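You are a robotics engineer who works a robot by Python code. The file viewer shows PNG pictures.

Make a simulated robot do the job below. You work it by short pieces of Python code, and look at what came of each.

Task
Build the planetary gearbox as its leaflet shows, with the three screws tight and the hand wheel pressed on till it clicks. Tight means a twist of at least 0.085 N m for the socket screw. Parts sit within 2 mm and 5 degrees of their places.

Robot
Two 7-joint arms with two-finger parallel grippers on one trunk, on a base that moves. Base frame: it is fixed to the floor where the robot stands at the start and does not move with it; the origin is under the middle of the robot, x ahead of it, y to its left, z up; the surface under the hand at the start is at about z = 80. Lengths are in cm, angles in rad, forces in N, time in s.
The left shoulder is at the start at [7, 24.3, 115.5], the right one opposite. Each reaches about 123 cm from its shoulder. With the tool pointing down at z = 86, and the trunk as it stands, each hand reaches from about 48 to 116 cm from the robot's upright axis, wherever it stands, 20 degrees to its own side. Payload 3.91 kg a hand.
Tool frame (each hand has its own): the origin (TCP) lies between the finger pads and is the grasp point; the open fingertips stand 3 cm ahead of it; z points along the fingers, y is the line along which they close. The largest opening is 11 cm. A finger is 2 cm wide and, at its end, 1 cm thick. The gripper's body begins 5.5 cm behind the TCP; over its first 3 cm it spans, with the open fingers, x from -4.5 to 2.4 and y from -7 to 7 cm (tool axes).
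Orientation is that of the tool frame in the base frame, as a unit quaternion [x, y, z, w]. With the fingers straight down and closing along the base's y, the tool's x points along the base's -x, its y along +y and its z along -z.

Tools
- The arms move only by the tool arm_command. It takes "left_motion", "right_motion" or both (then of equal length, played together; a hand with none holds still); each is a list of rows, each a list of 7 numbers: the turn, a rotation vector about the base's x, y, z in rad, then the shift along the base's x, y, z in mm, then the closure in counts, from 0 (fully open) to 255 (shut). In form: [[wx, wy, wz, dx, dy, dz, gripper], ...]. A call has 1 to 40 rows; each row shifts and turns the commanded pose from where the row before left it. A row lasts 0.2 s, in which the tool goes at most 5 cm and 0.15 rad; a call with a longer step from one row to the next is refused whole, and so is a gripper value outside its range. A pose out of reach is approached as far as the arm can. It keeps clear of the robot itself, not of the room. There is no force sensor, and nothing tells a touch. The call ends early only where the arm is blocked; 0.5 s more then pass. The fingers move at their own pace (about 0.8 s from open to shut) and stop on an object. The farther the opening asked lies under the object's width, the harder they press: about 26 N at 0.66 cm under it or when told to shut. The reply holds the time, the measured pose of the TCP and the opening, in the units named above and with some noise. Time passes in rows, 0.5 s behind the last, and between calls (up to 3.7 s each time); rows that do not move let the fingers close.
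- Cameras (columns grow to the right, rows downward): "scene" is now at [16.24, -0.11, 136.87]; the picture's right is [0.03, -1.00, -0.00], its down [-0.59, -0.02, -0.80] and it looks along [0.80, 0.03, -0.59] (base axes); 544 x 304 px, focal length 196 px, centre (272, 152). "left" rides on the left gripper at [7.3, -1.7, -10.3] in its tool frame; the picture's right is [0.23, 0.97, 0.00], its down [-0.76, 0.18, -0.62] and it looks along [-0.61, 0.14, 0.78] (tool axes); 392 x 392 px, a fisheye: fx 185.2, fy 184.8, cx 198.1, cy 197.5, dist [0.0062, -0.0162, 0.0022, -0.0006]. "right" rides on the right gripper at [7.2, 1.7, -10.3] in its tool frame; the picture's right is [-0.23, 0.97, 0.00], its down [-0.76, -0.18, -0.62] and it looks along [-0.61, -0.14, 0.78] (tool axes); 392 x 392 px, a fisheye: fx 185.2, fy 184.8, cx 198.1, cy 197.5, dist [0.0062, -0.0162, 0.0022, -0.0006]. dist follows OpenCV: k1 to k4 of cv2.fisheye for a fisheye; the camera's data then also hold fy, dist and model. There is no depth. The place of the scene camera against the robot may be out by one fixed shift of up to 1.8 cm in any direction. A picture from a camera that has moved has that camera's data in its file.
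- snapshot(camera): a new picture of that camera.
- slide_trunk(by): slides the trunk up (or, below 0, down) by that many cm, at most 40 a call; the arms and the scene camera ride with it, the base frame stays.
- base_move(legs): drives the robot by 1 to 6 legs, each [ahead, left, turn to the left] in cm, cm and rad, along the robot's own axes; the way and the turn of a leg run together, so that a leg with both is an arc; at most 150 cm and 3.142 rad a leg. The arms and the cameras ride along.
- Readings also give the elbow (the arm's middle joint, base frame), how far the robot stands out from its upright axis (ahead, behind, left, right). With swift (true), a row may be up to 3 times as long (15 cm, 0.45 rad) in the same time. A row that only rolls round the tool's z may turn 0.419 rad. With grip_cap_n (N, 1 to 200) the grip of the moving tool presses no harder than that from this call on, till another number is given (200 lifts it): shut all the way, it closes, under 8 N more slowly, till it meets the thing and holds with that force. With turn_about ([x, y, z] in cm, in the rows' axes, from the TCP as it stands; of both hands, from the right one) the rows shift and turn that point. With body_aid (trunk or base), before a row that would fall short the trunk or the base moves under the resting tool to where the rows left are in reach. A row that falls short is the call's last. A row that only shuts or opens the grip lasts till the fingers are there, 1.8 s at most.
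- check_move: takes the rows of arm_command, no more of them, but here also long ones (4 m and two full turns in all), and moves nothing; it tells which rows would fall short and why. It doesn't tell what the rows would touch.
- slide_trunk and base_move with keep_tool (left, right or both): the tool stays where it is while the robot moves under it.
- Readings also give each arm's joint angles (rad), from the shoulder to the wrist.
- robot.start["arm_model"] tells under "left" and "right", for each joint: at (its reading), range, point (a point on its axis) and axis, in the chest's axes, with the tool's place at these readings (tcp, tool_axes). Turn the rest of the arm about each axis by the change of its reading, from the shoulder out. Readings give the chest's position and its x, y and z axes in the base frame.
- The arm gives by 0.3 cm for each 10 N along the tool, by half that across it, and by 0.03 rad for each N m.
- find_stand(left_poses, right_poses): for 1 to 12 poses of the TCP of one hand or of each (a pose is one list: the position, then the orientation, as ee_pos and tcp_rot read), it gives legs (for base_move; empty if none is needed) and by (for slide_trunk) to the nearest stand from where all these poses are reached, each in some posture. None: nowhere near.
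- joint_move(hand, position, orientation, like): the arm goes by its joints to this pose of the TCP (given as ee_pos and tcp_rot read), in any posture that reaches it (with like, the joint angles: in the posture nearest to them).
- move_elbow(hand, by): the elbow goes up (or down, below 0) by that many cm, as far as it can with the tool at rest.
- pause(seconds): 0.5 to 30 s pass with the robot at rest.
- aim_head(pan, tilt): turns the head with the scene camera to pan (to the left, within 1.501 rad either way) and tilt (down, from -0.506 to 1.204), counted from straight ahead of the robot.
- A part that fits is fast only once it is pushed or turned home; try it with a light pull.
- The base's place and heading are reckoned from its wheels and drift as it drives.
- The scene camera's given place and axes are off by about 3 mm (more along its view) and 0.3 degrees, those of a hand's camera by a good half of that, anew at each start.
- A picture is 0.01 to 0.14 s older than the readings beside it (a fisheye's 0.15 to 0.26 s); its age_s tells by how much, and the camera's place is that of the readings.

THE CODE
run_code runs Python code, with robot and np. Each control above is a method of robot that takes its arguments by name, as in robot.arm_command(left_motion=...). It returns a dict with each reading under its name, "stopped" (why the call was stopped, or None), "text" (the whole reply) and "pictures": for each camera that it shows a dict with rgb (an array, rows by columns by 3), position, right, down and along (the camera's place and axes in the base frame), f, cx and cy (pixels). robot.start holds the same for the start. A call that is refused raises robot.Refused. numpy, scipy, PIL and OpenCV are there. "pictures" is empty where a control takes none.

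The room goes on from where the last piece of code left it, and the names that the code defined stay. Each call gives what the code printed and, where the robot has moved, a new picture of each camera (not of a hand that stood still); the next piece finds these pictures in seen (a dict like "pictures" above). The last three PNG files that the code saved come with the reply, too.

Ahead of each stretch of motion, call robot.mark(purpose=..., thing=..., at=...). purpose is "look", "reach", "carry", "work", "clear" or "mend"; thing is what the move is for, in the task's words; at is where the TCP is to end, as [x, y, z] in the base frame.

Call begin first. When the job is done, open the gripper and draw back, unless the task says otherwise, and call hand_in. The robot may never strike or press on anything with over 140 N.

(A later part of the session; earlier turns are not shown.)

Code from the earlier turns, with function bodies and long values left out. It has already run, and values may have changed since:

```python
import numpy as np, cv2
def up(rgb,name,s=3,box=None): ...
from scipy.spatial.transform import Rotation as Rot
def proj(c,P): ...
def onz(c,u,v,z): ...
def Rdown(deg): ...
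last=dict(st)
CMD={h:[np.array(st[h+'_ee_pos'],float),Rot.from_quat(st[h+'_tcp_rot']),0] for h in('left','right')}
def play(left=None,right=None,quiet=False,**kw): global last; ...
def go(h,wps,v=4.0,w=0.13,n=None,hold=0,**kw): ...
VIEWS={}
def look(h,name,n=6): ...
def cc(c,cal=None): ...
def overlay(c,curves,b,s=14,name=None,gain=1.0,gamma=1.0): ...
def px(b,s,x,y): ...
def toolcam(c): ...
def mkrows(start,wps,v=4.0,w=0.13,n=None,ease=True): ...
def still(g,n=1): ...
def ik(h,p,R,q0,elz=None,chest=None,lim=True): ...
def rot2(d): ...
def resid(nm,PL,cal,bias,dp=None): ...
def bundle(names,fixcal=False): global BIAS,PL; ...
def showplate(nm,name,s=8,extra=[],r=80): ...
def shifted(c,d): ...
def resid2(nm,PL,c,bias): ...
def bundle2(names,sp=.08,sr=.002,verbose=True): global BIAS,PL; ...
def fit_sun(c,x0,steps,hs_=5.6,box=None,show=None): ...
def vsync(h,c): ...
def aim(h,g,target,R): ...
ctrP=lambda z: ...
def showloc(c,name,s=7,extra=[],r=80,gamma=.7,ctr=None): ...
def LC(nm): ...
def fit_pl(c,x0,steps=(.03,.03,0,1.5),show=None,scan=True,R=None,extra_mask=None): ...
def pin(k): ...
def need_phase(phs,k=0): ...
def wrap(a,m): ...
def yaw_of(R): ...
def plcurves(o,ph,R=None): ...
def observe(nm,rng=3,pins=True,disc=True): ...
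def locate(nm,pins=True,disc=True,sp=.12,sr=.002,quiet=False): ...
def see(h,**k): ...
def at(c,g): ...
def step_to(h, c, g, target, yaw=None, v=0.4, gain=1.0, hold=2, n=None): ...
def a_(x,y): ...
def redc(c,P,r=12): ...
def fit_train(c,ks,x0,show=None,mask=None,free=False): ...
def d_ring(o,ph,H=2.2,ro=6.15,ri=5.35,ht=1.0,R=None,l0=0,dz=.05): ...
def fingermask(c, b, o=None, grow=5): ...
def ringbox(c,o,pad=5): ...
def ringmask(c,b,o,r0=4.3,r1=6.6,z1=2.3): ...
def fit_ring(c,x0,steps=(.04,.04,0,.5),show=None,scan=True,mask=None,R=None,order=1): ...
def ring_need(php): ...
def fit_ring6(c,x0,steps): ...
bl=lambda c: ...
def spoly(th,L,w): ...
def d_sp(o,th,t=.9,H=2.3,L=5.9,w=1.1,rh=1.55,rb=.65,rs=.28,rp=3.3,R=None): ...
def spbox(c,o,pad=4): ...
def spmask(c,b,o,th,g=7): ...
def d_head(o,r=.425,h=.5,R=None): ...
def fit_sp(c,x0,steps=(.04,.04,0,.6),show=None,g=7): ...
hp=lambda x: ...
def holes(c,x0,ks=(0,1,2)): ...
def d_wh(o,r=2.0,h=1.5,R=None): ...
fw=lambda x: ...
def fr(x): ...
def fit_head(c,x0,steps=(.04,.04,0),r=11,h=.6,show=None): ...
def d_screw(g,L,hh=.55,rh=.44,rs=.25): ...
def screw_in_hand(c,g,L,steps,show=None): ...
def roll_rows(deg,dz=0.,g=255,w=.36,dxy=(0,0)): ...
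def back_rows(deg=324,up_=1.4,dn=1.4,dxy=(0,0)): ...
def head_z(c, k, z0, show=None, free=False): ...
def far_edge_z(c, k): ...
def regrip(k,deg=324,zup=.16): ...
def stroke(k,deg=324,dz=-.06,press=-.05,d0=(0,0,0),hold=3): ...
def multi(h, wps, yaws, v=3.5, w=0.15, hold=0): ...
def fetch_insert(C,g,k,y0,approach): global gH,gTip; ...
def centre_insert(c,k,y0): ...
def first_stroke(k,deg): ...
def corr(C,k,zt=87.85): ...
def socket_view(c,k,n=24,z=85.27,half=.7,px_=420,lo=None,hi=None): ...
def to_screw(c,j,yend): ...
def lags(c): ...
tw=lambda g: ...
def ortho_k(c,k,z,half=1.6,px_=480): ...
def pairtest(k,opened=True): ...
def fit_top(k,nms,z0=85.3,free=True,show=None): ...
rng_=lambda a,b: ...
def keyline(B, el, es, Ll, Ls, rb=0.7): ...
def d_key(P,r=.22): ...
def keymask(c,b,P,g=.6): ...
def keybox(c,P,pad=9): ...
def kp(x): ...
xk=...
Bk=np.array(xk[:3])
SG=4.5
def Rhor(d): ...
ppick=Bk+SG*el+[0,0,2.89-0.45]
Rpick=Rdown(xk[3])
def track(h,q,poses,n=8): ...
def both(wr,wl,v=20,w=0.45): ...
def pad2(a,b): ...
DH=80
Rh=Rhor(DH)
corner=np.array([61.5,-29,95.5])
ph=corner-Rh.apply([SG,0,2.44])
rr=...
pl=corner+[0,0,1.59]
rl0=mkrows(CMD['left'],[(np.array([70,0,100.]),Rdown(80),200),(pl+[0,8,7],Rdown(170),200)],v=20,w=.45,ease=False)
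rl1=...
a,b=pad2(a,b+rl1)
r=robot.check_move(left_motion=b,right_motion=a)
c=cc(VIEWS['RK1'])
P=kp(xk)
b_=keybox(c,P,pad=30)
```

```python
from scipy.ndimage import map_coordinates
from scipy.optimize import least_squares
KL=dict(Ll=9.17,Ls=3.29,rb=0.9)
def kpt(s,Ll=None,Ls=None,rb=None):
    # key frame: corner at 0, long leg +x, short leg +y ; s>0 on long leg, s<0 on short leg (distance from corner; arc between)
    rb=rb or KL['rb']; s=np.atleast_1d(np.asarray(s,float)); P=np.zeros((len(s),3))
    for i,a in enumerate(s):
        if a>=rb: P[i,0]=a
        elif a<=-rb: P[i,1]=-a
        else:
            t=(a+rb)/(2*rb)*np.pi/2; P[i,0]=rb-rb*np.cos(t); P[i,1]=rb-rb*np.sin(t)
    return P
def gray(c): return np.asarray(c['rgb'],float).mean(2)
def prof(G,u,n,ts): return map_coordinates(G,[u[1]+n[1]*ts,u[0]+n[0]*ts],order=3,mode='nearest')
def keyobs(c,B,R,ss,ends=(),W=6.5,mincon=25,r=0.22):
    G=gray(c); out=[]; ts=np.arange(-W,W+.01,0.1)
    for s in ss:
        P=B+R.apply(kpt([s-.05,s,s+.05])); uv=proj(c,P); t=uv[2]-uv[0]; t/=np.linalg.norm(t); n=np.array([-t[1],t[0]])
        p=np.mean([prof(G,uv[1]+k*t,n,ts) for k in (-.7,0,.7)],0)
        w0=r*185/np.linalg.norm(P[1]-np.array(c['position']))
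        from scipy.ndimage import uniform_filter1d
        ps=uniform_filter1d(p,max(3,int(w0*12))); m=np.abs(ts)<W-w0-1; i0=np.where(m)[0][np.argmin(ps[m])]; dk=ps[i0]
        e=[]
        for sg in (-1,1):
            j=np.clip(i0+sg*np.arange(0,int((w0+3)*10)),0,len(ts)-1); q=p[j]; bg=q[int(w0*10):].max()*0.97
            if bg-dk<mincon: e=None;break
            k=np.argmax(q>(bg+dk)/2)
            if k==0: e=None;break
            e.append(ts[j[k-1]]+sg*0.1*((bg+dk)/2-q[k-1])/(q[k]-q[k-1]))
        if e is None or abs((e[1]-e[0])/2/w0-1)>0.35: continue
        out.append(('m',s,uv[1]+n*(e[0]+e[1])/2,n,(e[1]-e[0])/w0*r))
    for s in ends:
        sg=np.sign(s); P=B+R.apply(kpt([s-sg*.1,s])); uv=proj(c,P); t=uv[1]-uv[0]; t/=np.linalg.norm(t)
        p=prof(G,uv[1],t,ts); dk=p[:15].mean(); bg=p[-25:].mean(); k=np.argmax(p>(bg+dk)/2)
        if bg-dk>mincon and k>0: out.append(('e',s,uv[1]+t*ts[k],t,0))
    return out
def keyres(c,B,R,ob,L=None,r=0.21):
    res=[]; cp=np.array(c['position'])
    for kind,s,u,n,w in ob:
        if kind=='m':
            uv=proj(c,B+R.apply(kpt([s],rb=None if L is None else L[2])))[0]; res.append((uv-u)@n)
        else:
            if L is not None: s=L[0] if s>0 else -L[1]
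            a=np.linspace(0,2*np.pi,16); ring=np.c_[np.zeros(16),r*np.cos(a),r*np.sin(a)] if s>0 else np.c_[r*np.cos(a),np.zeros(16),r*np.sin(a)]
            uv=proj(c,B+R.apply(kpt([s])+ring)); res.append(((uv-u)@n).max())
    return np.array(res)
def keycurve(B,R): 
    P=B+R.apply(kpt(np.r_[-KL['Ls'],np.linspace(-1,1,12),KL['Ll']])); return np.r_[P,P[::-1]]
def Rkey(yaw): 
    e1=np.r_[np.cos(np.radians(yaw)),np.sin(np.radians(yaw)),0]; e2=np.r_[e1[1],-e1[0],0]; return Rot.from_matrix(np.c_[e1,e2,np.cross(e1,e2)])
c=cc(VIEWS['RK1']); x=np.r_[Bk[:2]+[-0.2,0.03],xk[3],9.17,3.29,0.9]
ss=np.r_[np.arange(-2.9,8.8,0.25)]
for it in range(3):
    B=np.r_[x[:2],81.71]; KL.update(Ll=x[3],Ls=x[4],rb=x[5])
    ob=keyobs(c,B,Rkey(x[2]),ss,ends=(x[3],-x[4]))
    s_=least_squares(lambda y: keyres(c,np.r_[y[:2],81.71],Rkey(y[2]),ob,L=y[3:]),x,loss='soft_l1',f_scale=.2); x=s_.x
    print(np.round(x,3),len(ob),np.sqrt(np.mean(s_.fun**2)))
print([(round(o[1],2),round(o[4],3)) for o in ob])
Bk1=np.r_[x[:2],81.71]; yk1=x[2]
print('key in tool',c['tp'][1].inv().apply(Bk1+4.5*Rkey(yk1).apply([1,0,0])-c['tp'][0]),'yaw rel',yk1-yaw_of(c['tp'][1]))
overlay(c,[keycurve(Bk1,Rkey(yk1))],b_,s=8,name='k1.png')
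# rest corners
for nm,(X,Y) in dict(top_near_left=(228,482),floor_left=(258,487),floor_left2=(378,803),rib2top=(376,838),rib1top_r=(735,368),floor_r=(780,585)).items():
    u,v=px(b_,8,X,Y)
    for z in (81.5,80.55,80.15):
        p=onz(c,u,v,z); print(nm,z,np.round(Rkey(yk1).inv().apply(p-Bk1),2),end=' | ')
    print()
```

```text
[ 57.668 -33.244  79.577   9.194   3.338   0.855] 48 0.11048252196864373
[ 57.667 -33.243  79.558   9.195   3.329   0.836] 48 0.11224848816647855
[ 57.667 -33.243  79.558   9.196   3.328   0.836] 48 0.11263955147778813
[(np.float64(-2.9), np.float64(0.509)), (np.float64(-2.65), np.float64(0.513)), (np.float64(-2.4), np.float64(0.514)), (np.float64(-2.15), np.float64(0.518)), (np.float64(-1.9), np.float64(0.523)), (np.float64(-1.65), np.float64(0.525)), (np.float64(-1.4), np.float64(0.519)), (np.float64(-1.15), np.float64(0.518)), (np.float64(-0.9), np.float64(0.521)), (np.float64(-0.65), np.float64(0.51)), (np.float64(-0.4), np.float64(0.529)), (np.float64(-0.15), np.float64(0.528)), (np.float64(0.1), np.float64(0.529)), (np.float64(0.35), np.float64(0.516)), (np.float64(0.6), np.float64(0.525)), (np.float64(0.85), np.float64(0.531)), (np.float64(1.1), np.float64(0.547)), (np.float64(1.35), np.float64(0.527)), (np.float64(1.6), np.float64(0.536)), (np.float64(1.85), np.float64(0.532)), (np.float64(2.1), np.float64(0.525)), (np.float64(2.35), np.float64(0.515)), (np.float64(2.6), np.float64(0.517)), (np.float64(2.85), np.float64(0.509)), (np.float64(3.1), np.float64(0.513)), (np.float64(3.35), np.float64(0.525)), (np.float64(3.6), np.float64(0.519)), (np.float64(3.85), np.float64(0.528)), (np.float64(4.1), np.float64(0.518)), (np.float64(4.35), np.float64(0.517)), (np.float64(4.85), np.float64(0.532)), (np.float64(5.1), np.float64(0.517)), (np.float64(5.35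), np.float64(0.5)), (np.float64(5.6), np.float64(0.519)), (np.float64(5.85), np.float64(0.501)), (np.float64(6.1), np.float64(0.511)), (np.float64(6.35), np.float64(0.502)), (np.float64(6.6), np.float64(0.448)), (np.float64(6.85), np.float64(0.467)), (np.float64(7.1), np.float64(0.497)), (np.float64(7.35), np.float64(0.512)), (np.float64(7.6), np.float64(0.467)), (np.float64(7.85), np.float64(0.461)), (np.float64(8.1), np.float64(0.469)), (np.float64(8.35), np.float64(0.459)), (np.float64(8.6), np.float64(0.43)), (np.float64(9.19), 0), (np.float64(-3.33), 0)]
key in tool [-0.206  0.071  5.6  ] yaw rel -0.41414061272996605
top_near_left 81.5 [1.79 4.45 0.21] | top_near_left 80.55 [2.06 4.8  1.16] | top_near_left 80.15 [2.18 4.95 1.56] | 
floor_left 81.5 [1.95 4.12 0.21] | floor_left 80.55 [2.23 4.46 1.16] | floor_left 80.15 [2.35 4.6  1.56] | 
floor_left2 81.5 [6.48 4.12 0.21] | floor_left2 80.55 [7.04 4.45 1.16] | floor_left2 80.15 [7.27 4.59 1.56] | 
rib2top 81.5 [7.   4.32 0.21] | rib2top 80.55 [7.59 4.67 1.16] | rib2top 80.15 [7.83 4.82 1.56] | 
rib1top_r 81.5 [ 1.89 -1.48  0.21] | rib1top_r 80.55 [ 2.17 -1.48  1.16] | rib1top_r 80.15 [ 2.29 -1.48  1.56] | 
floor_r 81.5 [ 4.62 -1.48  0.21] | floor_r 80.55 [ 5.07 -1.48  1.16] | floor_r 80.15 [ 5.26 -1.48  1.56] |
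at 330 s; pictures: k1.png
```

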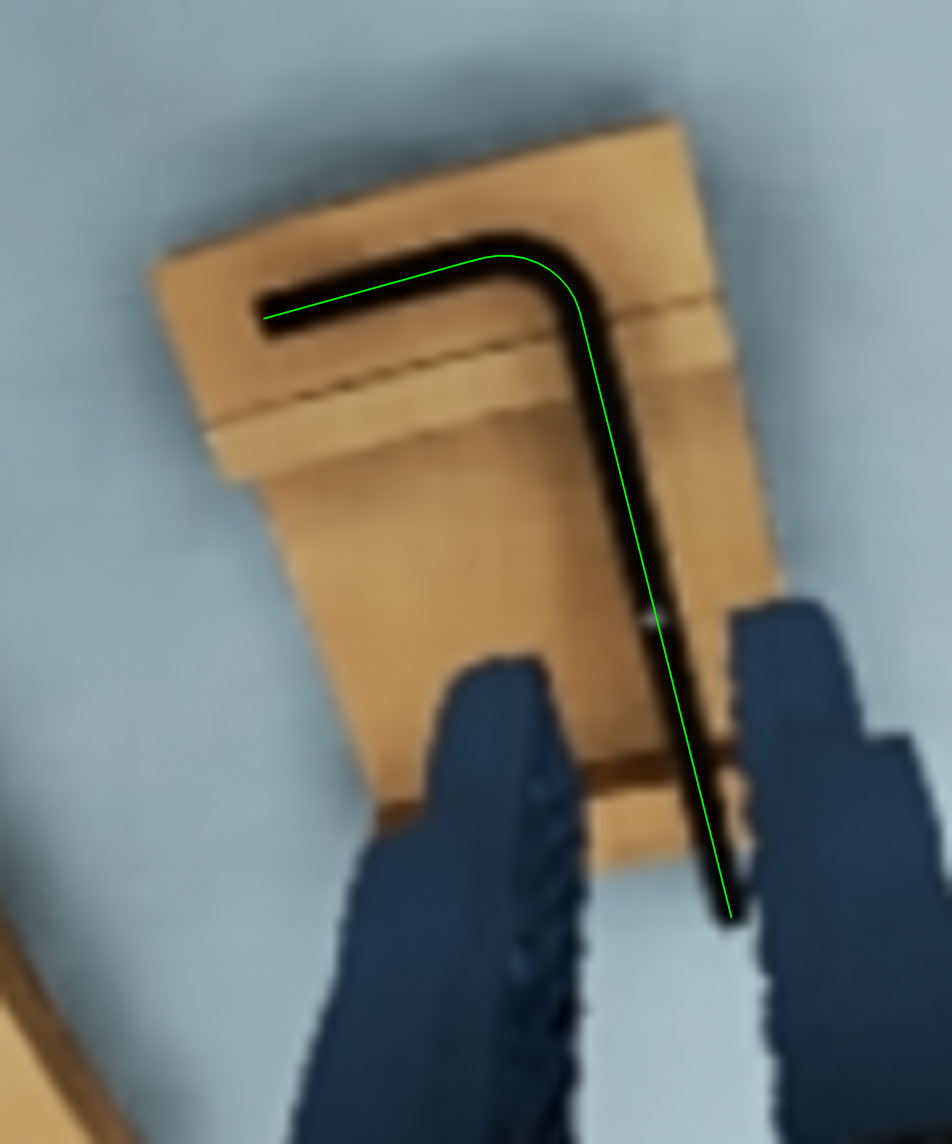

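```python
c=cc(VIEWS['RK1'])
d=np.array([0,0,-3.42])
p1=CMD['right'][0]+d; R1=Rdown(79.1)
robot.mark(purpose='reach',thing='hex key',at=np.round(p1,1).tolist())
go('right',[(p1,R1,216)],v=1.3,hold=3)
look('right','RK2'); c=cc(VIEWS['RK2']); print(c['tp'][0],yaw_of(c['tp'][1]))
def keyfit(c,B,R,ss,ends,free=(1,1,1,1,1,1),prior=None,its=3,W=6.5,quiet=False):
    idx=np.where(free)[0]; x=np.zeros(6)
    def pose(x): return B+R.apply(x[:3]),R*Rot.from_rotvec(x[3:])
    for it in range(its):
        ob=keyobs(c,*pose(x),ss,ends,W=W)
        def f(y):
            z=np.zeros(6); z[idx]=y; r=keyres(c,*pose(z),ob)
            return r if prior is None else np.r_[r,0.15*y/np.array(prior)[idx]]
        s_=least_squares(f,x[idx],loss='soft_l1',f_scale=.2); x[idx]=s_.x
    if not quiet: print('keyfit n',len(ob),'rms %.2f'%np.sqrt(np.mean(s_.fun[:len(ob)]**2)),'dx',np.round(x[:3],3),'deg',np.round(np.degrees(x[3:]),2))
    return pose(x)+(ob,)
B2,R2,ob=keyfit(c,Bk1,Rkey(yk1),np.arange(-2.9,4.2,.25),(-KL['Ls'],),free=(1,1,1,0,0,1))
T=c['tp']; print('key in tool',T[1].inv().apply(B2+4.6*R2.apply([1,0,0])-T[0]),np.degrees((T[1].inv()*R2).as_rotvec()), T[1].inv().apply(R2.apply([1,0,0])))
b_=keybox(c,keycurve(B2,R2),pad=30); overlay(c,[keycurve(B2,R2)],b_,s=6,name='k1.png')
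```

```text
right pos [ 58.69 -28.93  83.71] err [ 0.054  0.067 -0.223] roterr [ 0.004 -0.005  0.012] open 1.71 q [ 0.892  1.082 -1.054  2.238 -1.878  1.669  2.806]
t 331.4 stopped None
[ 58.616 -28.876  83.741] 79.84828060976977
keyfit n 28 rms 0.06 dx [-0.089  0.118  0.142] deg [0.   0.   0.13]
key in tool [-0.034  0.018  2.173] [  -0.456   -0.218 -179.581] [-1.    -0.007  0.005]
at 331 s; pictures: scene, right, k1.png
```

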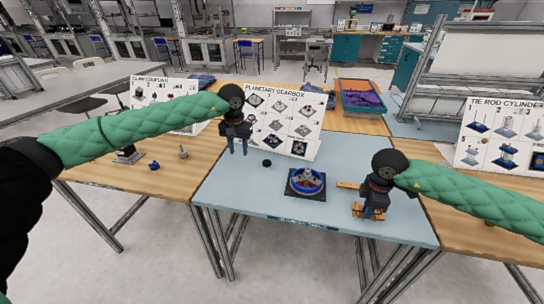

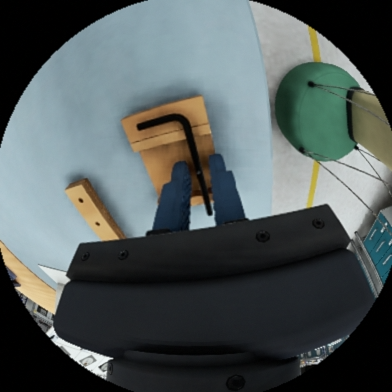

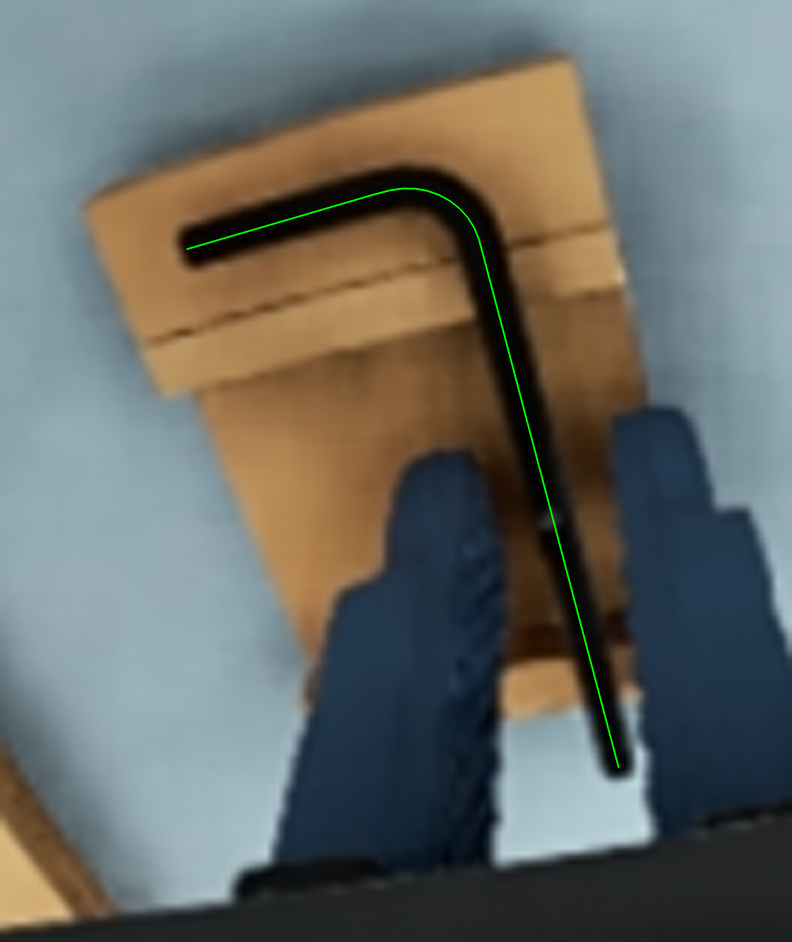

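```python
PICK=[CMD['right'][0].copy(),CMD['right'][1]]; KEYREST_TOOL=(T[1].inv().apply(B2-T[0]),T[1].inv()*R2)
play(right=still(255,3),grip_cap_n=200)
look('right','RK3')
robot.mark(purpose='carry',thing='hex key',at=np.round(ph,1).tolist())
go('right',[(PICK[0]+[0,0,5],PICK[1],255)],v=2.0,hold=1)
look('right','RK4')
ims=[]
for nm in ('RK3','RK4'):
    c=cc(VIEWS[nm]); T=c['tp']; B=T[0]+T[1].apply(KEYREST_TOOL[0]); R=T[1]*KEYREST_TOOL[1]
    overlay(c,[keycurve(B,R)],b_,s=6,name=nm+'.png')
```

```text
right pos [ 58.68 -28.92  83.74] err [ 0.044  0.077 -0.193] roterr [ 0.004 -0.002  0.012] open 0.47 q [ 0.894  1.082 -1.054  2.238 -1.876  1.669  2.806]
t 332.6 stopped None
right pos [ 58.64 -28.83  88.94] err [0.004 0.167 0.007] roterr [ 0.004 -0.002  0.012] open 0.47 q [ 0.948  1.084 -1.007  2.258 -1.796  1.735  2.822]
t 333.8 stopped None
at 334 s; pictures: scene, right, RK3.png, RK4.png
```

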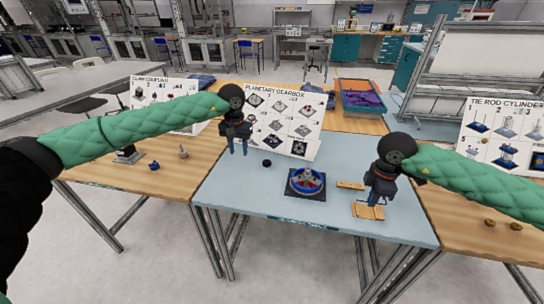

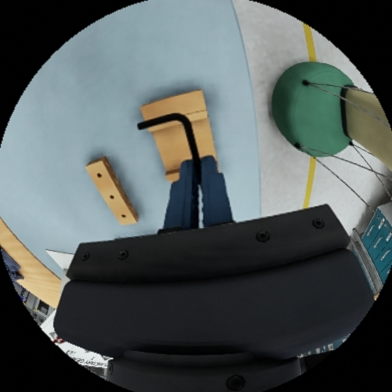

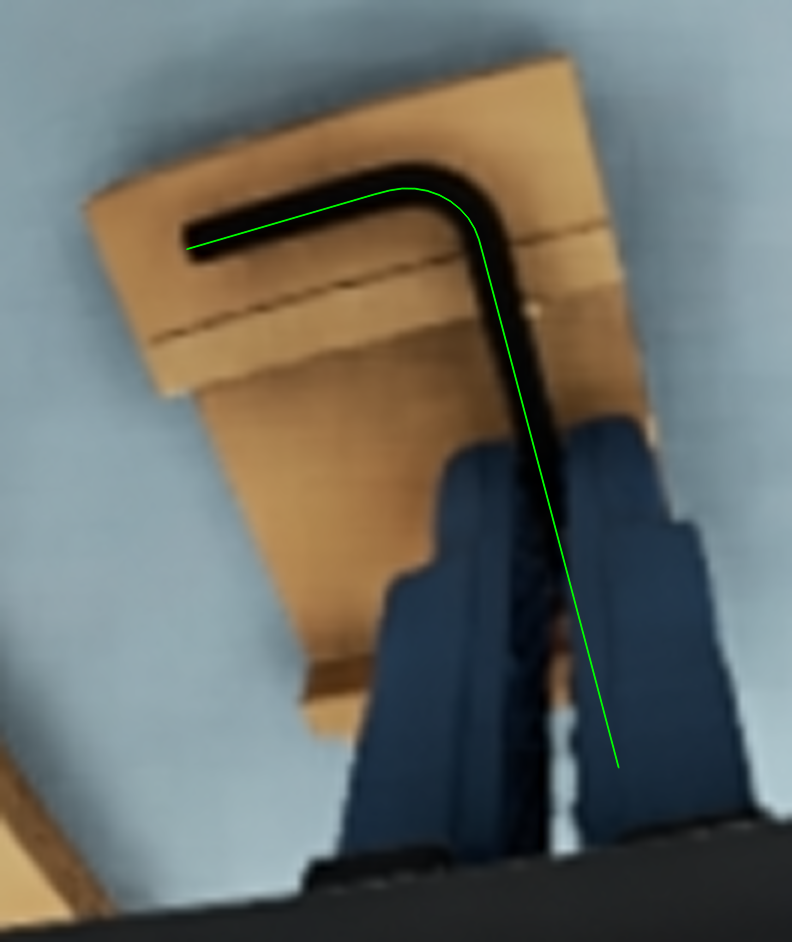

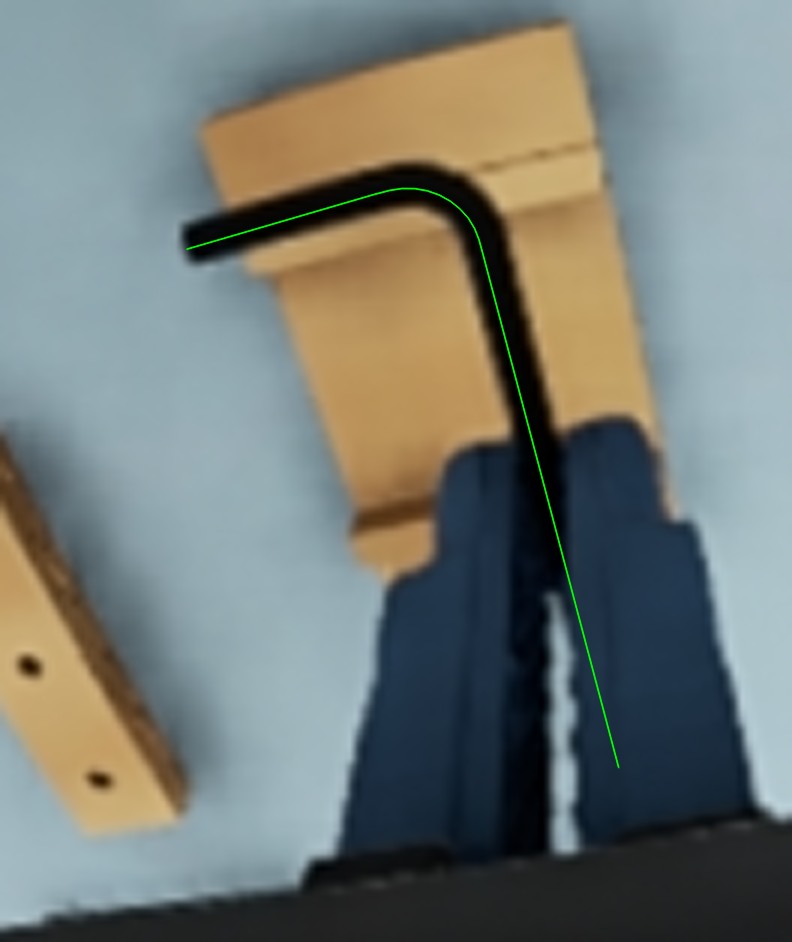

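```python
c=toolcam(VIEWS['RK4']); 
B,R,ob=keyfit(c,KEYREST_TOOL[0],KEYREST_TOOL[1],np.arange(-2.9,3.4,.25),(-KL['Ls'],),free=(1,1,1,1,1,1),prior=(.1,.1,.03,.02,.004,.01))
KR=(B,R); print('corner in right tool',B,'long',R.apply([1,0,0]),'short',R.apply([0,1,0]))
DH=80; Rh=Rhor(DH); corner=np.array([61.5,-29,95.5]); ph=corner-Rh.apply(KR[0])
rr=mkrows(CMD['right'],[(ph,Rh,255)],v=3,w=.14)
pl=corner+[0,0,1.59]
rl=multi('left',[(np.array([71.5,3,99.5]),200),(np.array([65.5,-14,102.]),205),(pl+[0.2,1.0,4.0],210)],[50,115,170],v=3.5,w=0.15) if False else None
W_=[(np.array([71.5,3,99.5]),Rdown(50),180),(np.array([65.5,-14,102.]),Rdown(110),200),(pl+[0,0,3.6],Rdown(170),210)]
rl=mkrows(CMD['left'],W_,v=3.5,w=.145)
print(len(rr),len(rl))
a,b=pad2(rr,rl); a,b=pad2(a+still(255,3),b)
# clearance of the two TCPs along the way
pr=CMD['right'][0]+np.cumsum(np.array(a)[:,3:6],0)/10; pl_=CMD['left'][0]+np.cumsum(np.array(b)[:,3:6],0)/10
print(np.round(np.linalg.norm(pr-pl_,axis=1),0))
print(robot.check_move(left_motion=b,right_motion=a)['text'])
```

```text
keyfit n 27 rms 0.06 dx [-0.027 -0.062 -0.003] deg [-0.29  0.    0.23]
corner in right tool [4.592 0.115 2.146] long [-1.    -0.011  0.005] short [ 0.011 -1.    -0.003]
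16 23
[48. 46. 44. 42. 40. 39. 37. 35. 33. 30. 28. 26. 24. 22. 19. 17. 16. 14. 12. 10.  9.  8.  7.  7.  7.  7.]
every row is in reach
at 334 s; pictures: scene
```

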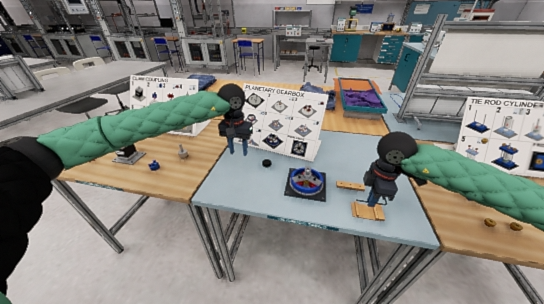

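```python
robot.mark(purpose='carry',thing='hex key (hand-over to the left hand)',at=np.round(ph,1).tolist())
play(left=b,right=a)
look('right','RK5'); look('left','LK5')
print(last['right_elbow'],last['left_elbow'])
up(VIEWS['RK5']['rgb'],'r.png',3); up(VIEWS['LK5']['rgb'],'l.png',3)
```

```text
left pos [ 61.6  -28.83 100.86] err [0.1  0.17 0.17] roterr [-0.005  0.007 -0.004] open 1.97 q [ 1.513  0.012 -1.419  1.676 -1.616  1.719  1.478]
right pos [ 65.75 -31.77  95.28] err [ 0.1    0.141 -0.105] roterr [-0.004 -0.002  0.002] open 0.47 q [ 0.663  1.306 -0.916  1.981 -0.168  0.787  2.953]
t 339.0 stopped None
[19.52, -75.66, 103.49] [61.17, 21.24, 112.91]
at 339 s; pictures: scene, right, left, r.png, l.png
```

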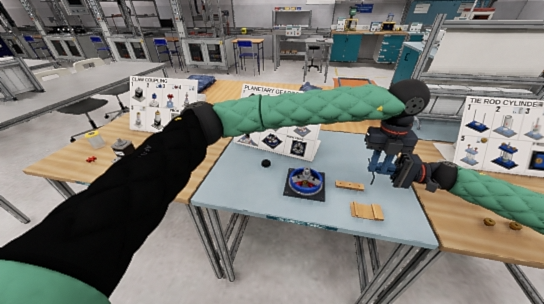

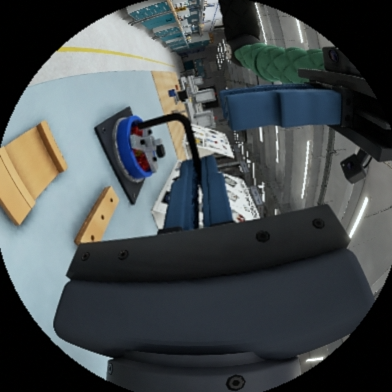

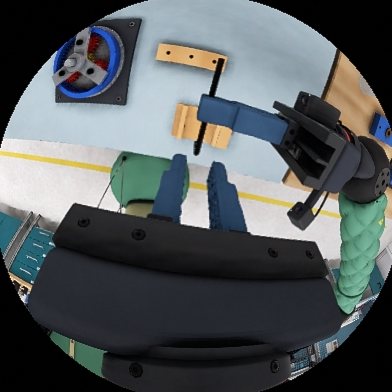

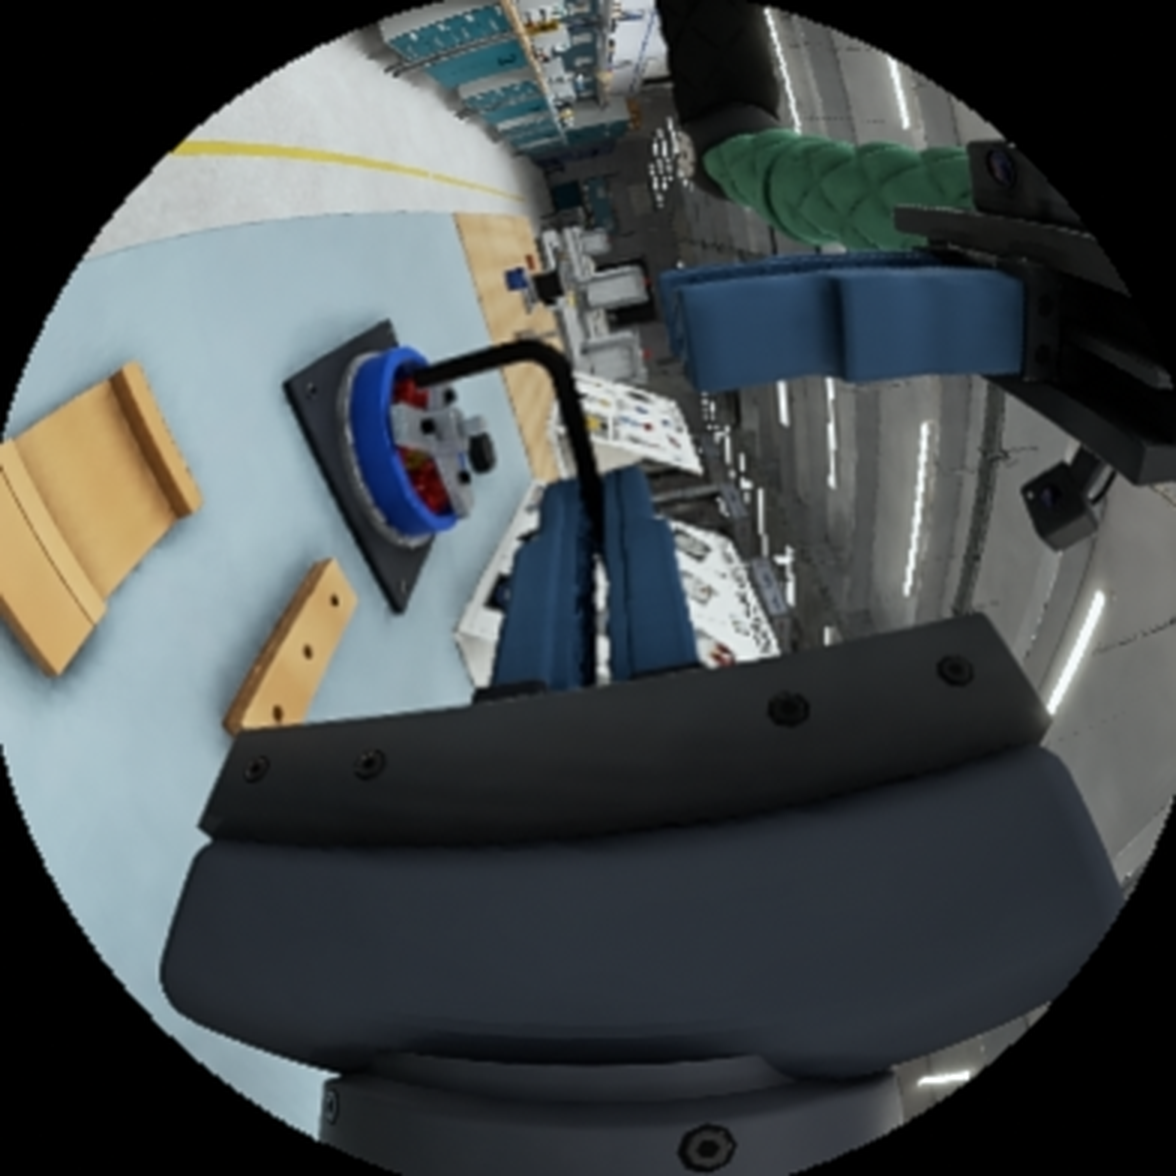

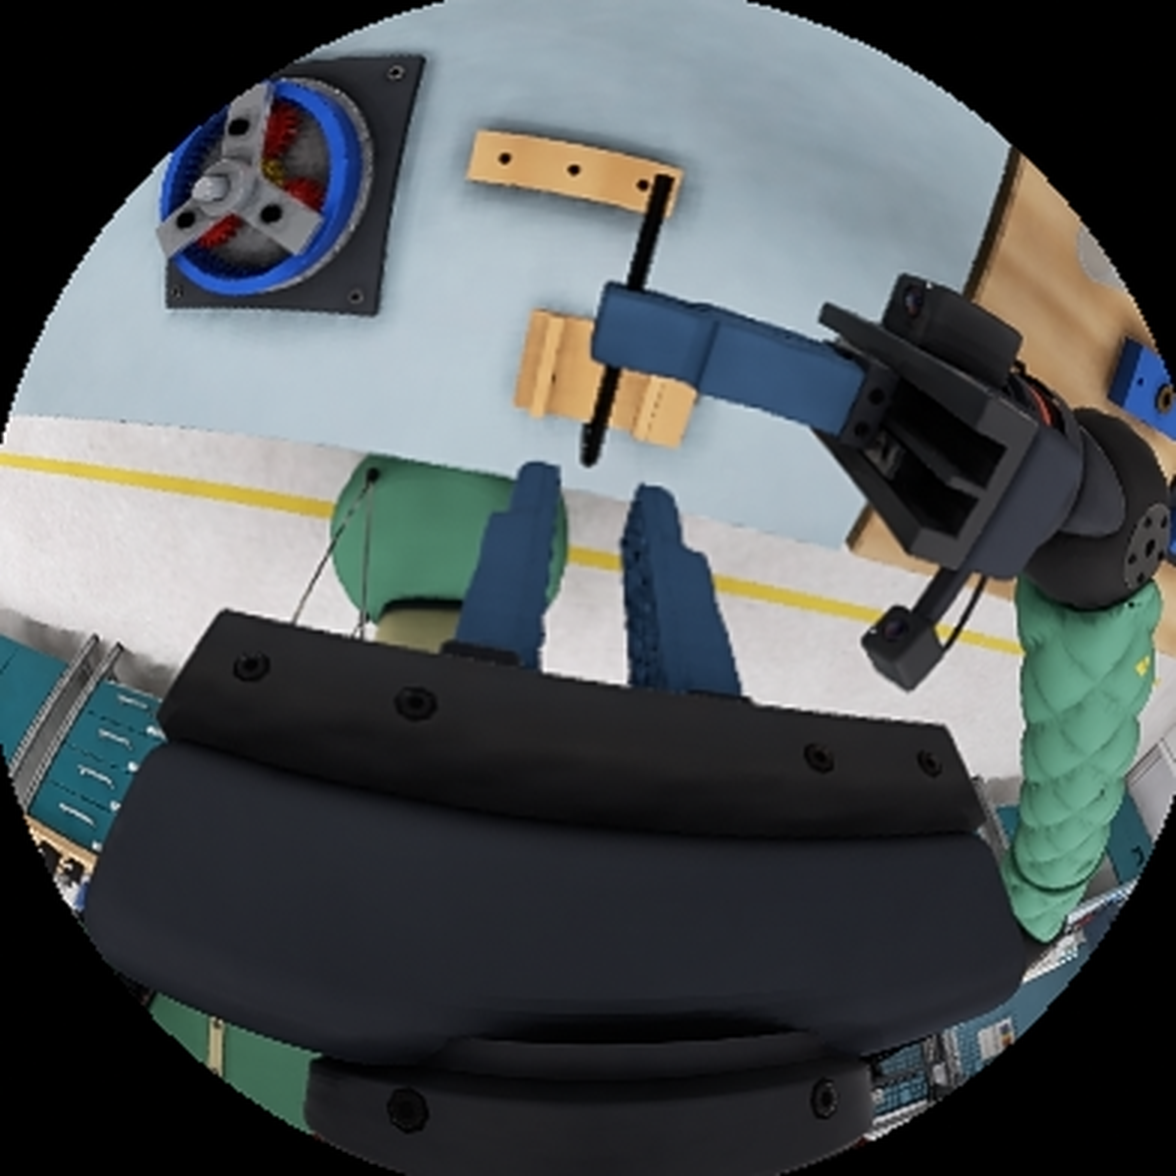

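```python
cr=cc(VIEWS['RK5']); cl=cc(VIEWS['LK5']); Tr=cr['tp']; Tl=cl['tp']
B=Tr[0]+Tr[1].apply(KR[0]); R=Tr[1]*KR[1]
print('kin: corner in left tool',Tl[1].inv().apply(B-Tl[0]),'long',(Tl[1].inv()*R).apply([1,0,0]),'short',(Tl[1].inv()*R).apply([0,1,0]))
def fing_curves(T,op,gc=(0,0.04)):
    out=[]
    for sg in (-1,1):
        y0=gc[1]+sg*op/2; y1=y0+sg*1.15
        out.append(T[0]+T[1].apply(np.array([[-.9,y0,2.89],[.9,y0,2.89],[.9,y1,2.89],[-.9,y1,2.89]])+[gc[0],0,0]))
    return out
b1=(150,70,300,175); overlay(cr,[keycurve(B,R)]+fing_curves(Tl,1.97),b1,s=8,name='r.png',gamma=0.7)
b2=(150,45,260,200); overlay(cl,[keycurve(B,R)]+fing_curves(Tl,1.97)+fing_curves(Tr,0.47,(-.06,.06)),b2,s=8,name='l.png',gamma=0.7)
```

```text
kin: corner in left tool [-0.264  0.067  5.521] long [ 1.    -0.013 -0.003] short [0.003 0.002 1.   ]
at 339 s; pictures: r.png, l.png
```

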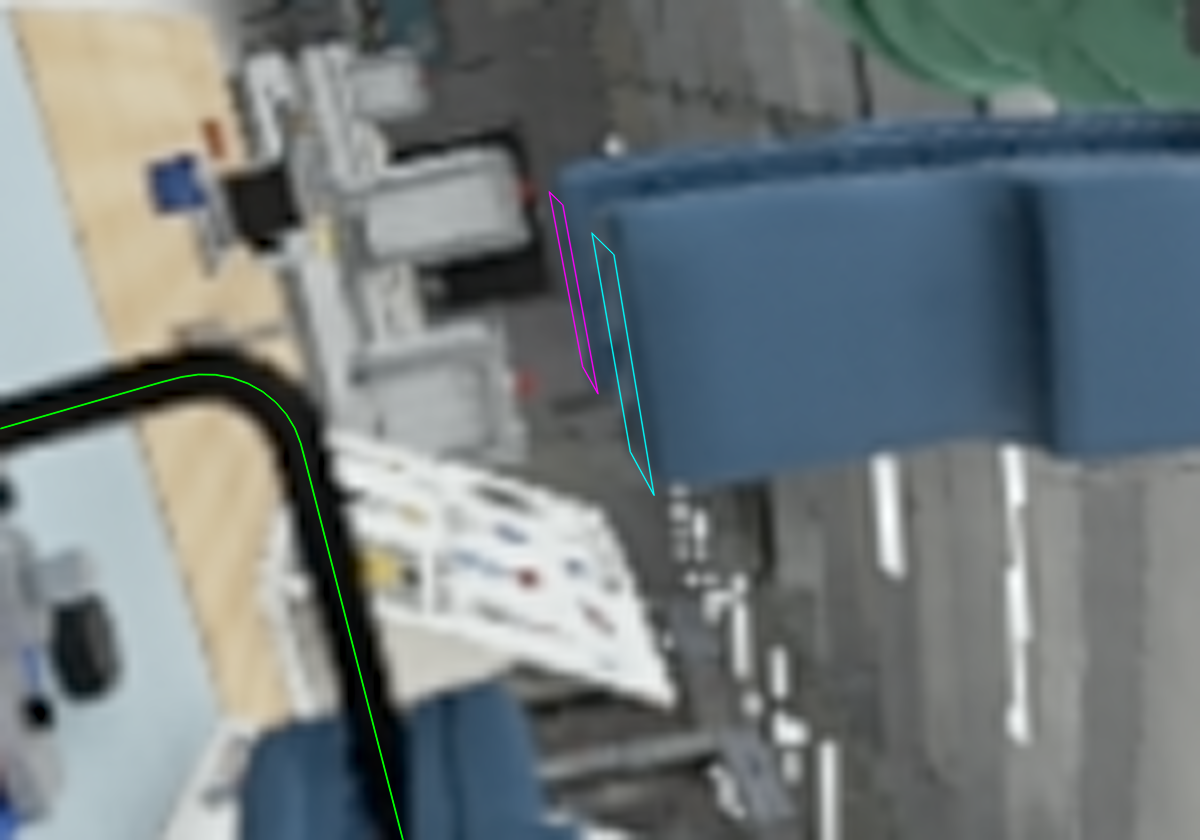

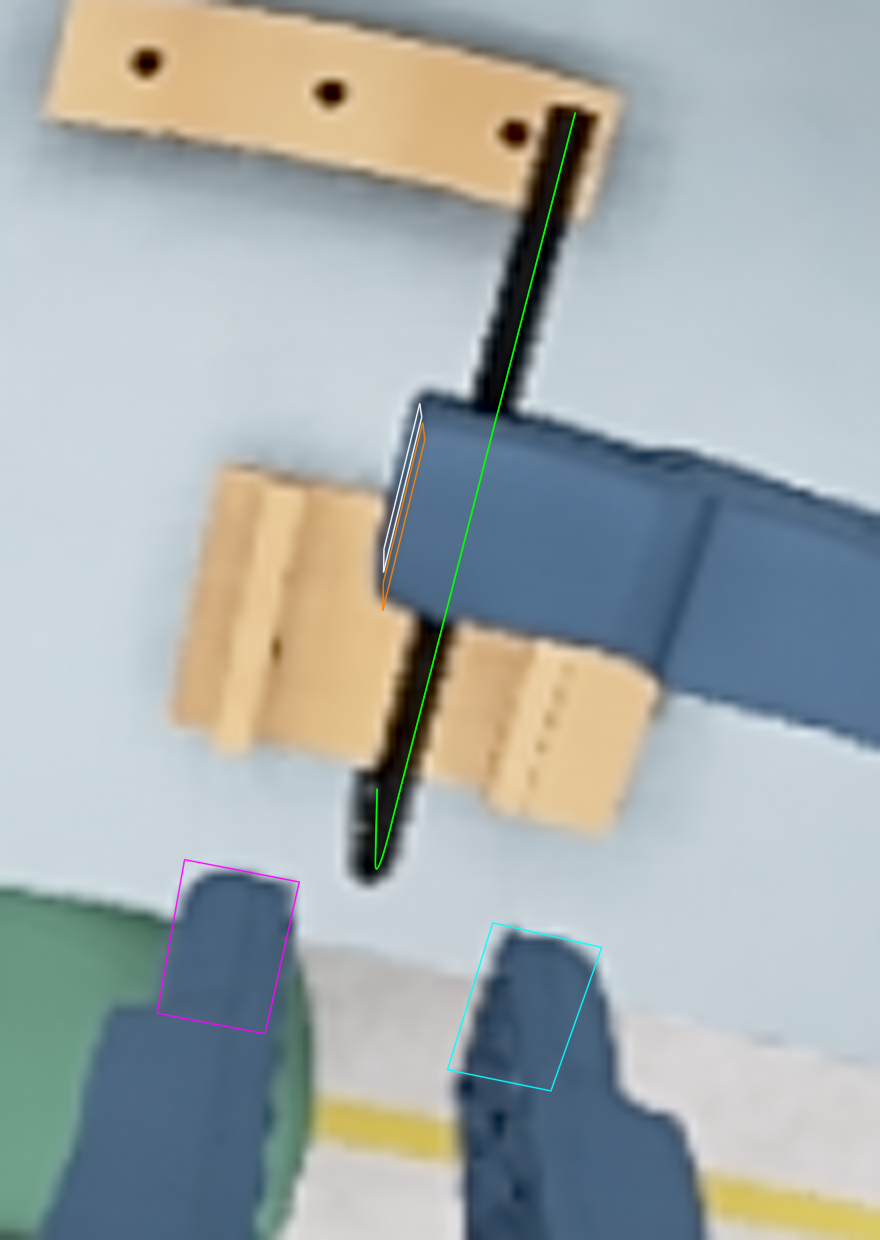

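```python
d=Tl[1].apply([-0.12,-0.02,3.85])
p1=CMD['left'][0]+d
robot.mark(purpose='reach',thing='hex key (at its bend)',at=np.round(p1,1).tolist())
go('left',[(p1,Rdown(170.6),210)],v=1.2,hold=3)
def pair(tag):
    global cr,cl,Tr,Tl
    look('right','RK'+tag); look('left','LK'+tag)
    cr=cc(VIEWS['RK'+tag]); cl=cc(VIEWS['LK'+tag]); Tr=cr['tp']; Tl=cl['tp']
    B=Tr[0]+Tr[1].apply(KR[0]); R=Tr[1]*KR[1]
    print('kin: corner in left tool',Tl[1].inv().apply(B-Tl[0]),'long',(Tl[1].inv()*R).apply([1,0,0]),'short',(Tl[1].inv()*R).apply([0,1,0]))
    b1=(125,85,260,175); overlay(cr,[keycurve(B,R)]+fing_curves(Tl,last['left_opening']),b1,s=9,name='r.png',gamma=0.7)
    b2=(160,25,260,200); overlay(cl,[keycurve(B,R)]+fing_curves(Tl,last['left_opening'])+fing_curves(Tr,last['right_opening'],(-.06,.06)),b2,s=7,name='l.png',gamma=0.7)
    return B,R
B,R=pair('6')
```

```text
left pos [ 61.24 -28.94  97.01] err [-0.114  0.028  0.169] roterr [-0.002  0.006 -0.006] open 1.97 q [ 1.478  0.014 -1.449  1.681 -1.653  1.695  1.485]
t 341.0 stopped None
kin: corner in left tool [-0.086 -0.006  1.767] long [ 1.    -0.005 -0.002] short [0.002 0.004 1.   ]
at 341 s; pictures: scene, left, r.png, l.png
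```

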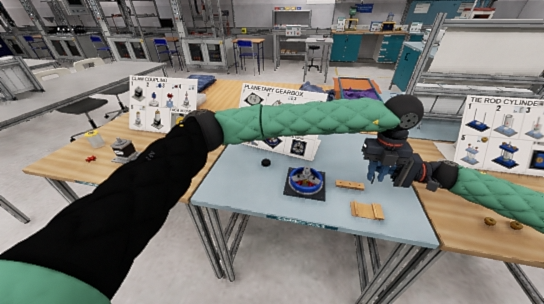

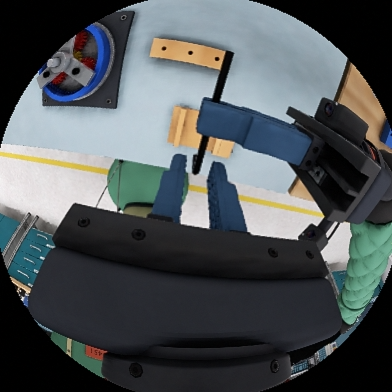

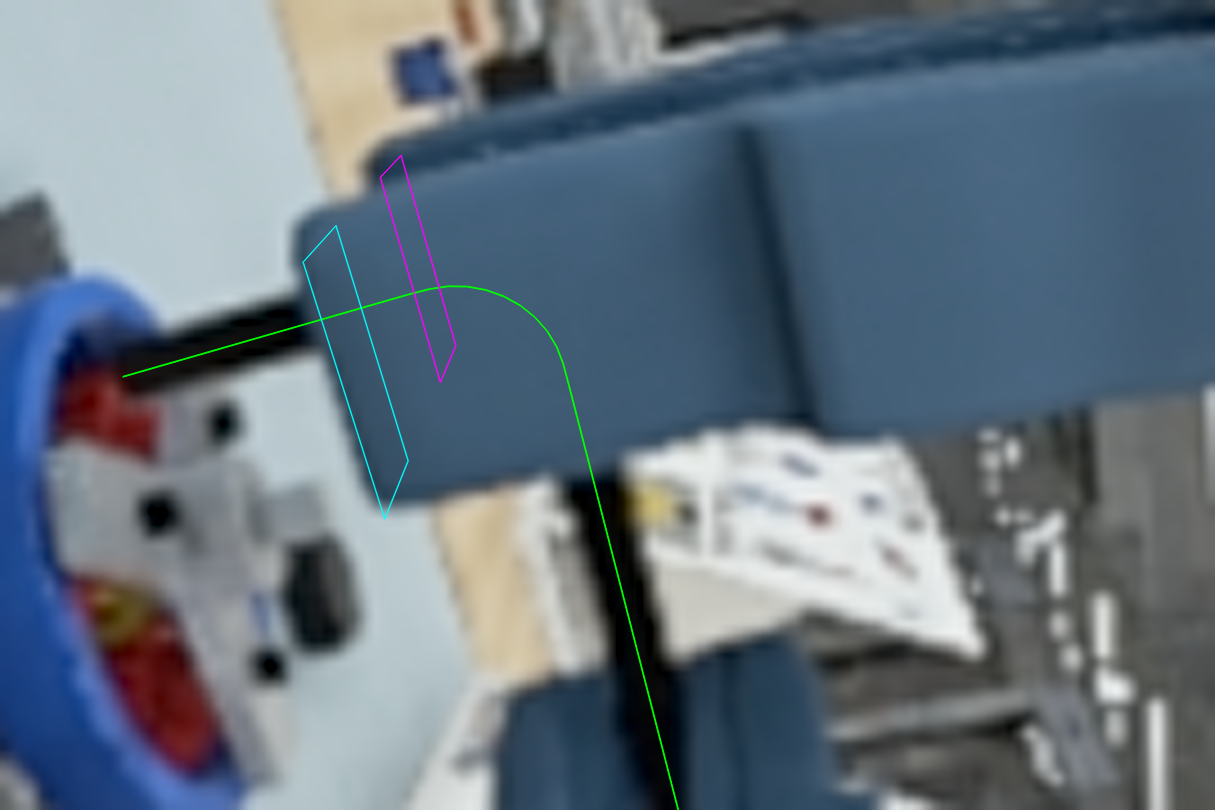

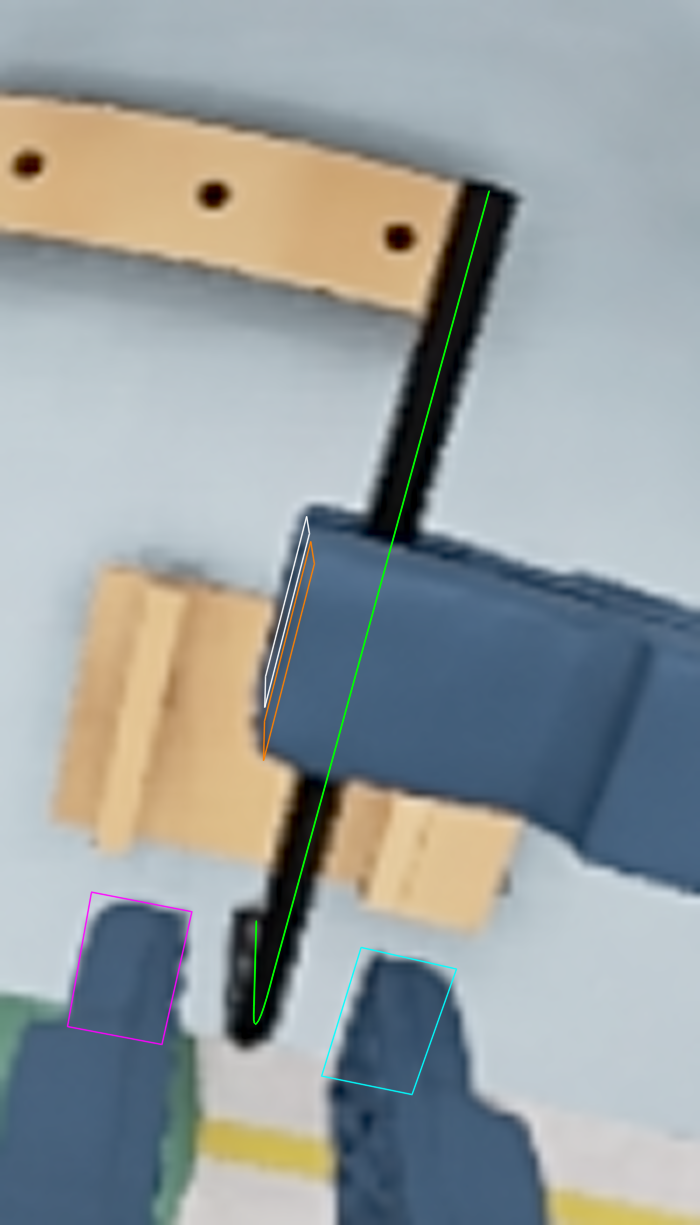

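```python
ct=toolcam(VIEWS['LK6']); B0=Tl[1].inv().apply(B-Tl[0]); R0=Tl[1].inv()*R
ssL=np.r_[np.arange(1.9,3.4,.25),np.arange(5.9,8.9,.25)]
Bl,Rl,ob=keyfit(ct,B0,R0,ssL,(KL['Ll'],),free=(1,0,1,0,1,0))
print(Bl,Rl.apply([1,0,0]))
d=Tl[1].apply([0,0.62*(Bl[1]-0.04),0.22])
go('left',[(CMD['left'][0]+d,CMD['left'][1],210)],n=2,hold=1,quiet=True)
play(left=still(255,3),grip_cap_n=200)
B,R=pair('7')
```

```text
keyfit n 19 rms 0.07 dx [0.057 0.    0.065] deg [0.   0.44 0.  ]
[-0.03  -0.072  1.767] [ 1.     0.003 -0.002]
left pos [ 61.32 -28.95  96.79] err [-0.045 -0.05   0.169] roterr [0.001 0.01  0.002] open 0.45 q [ 1.475  0.016 -1.45   1.681 -1.655  1.693  1.492]
t 342.9 stopped None
kin: corner in left tool [ 0.043 -0.015  1.427] long [ 1.     0.003 -0.003] short [0.003 0.002 1.   ]
at 343 s; pictures: scene, left, r.png, l.png
```

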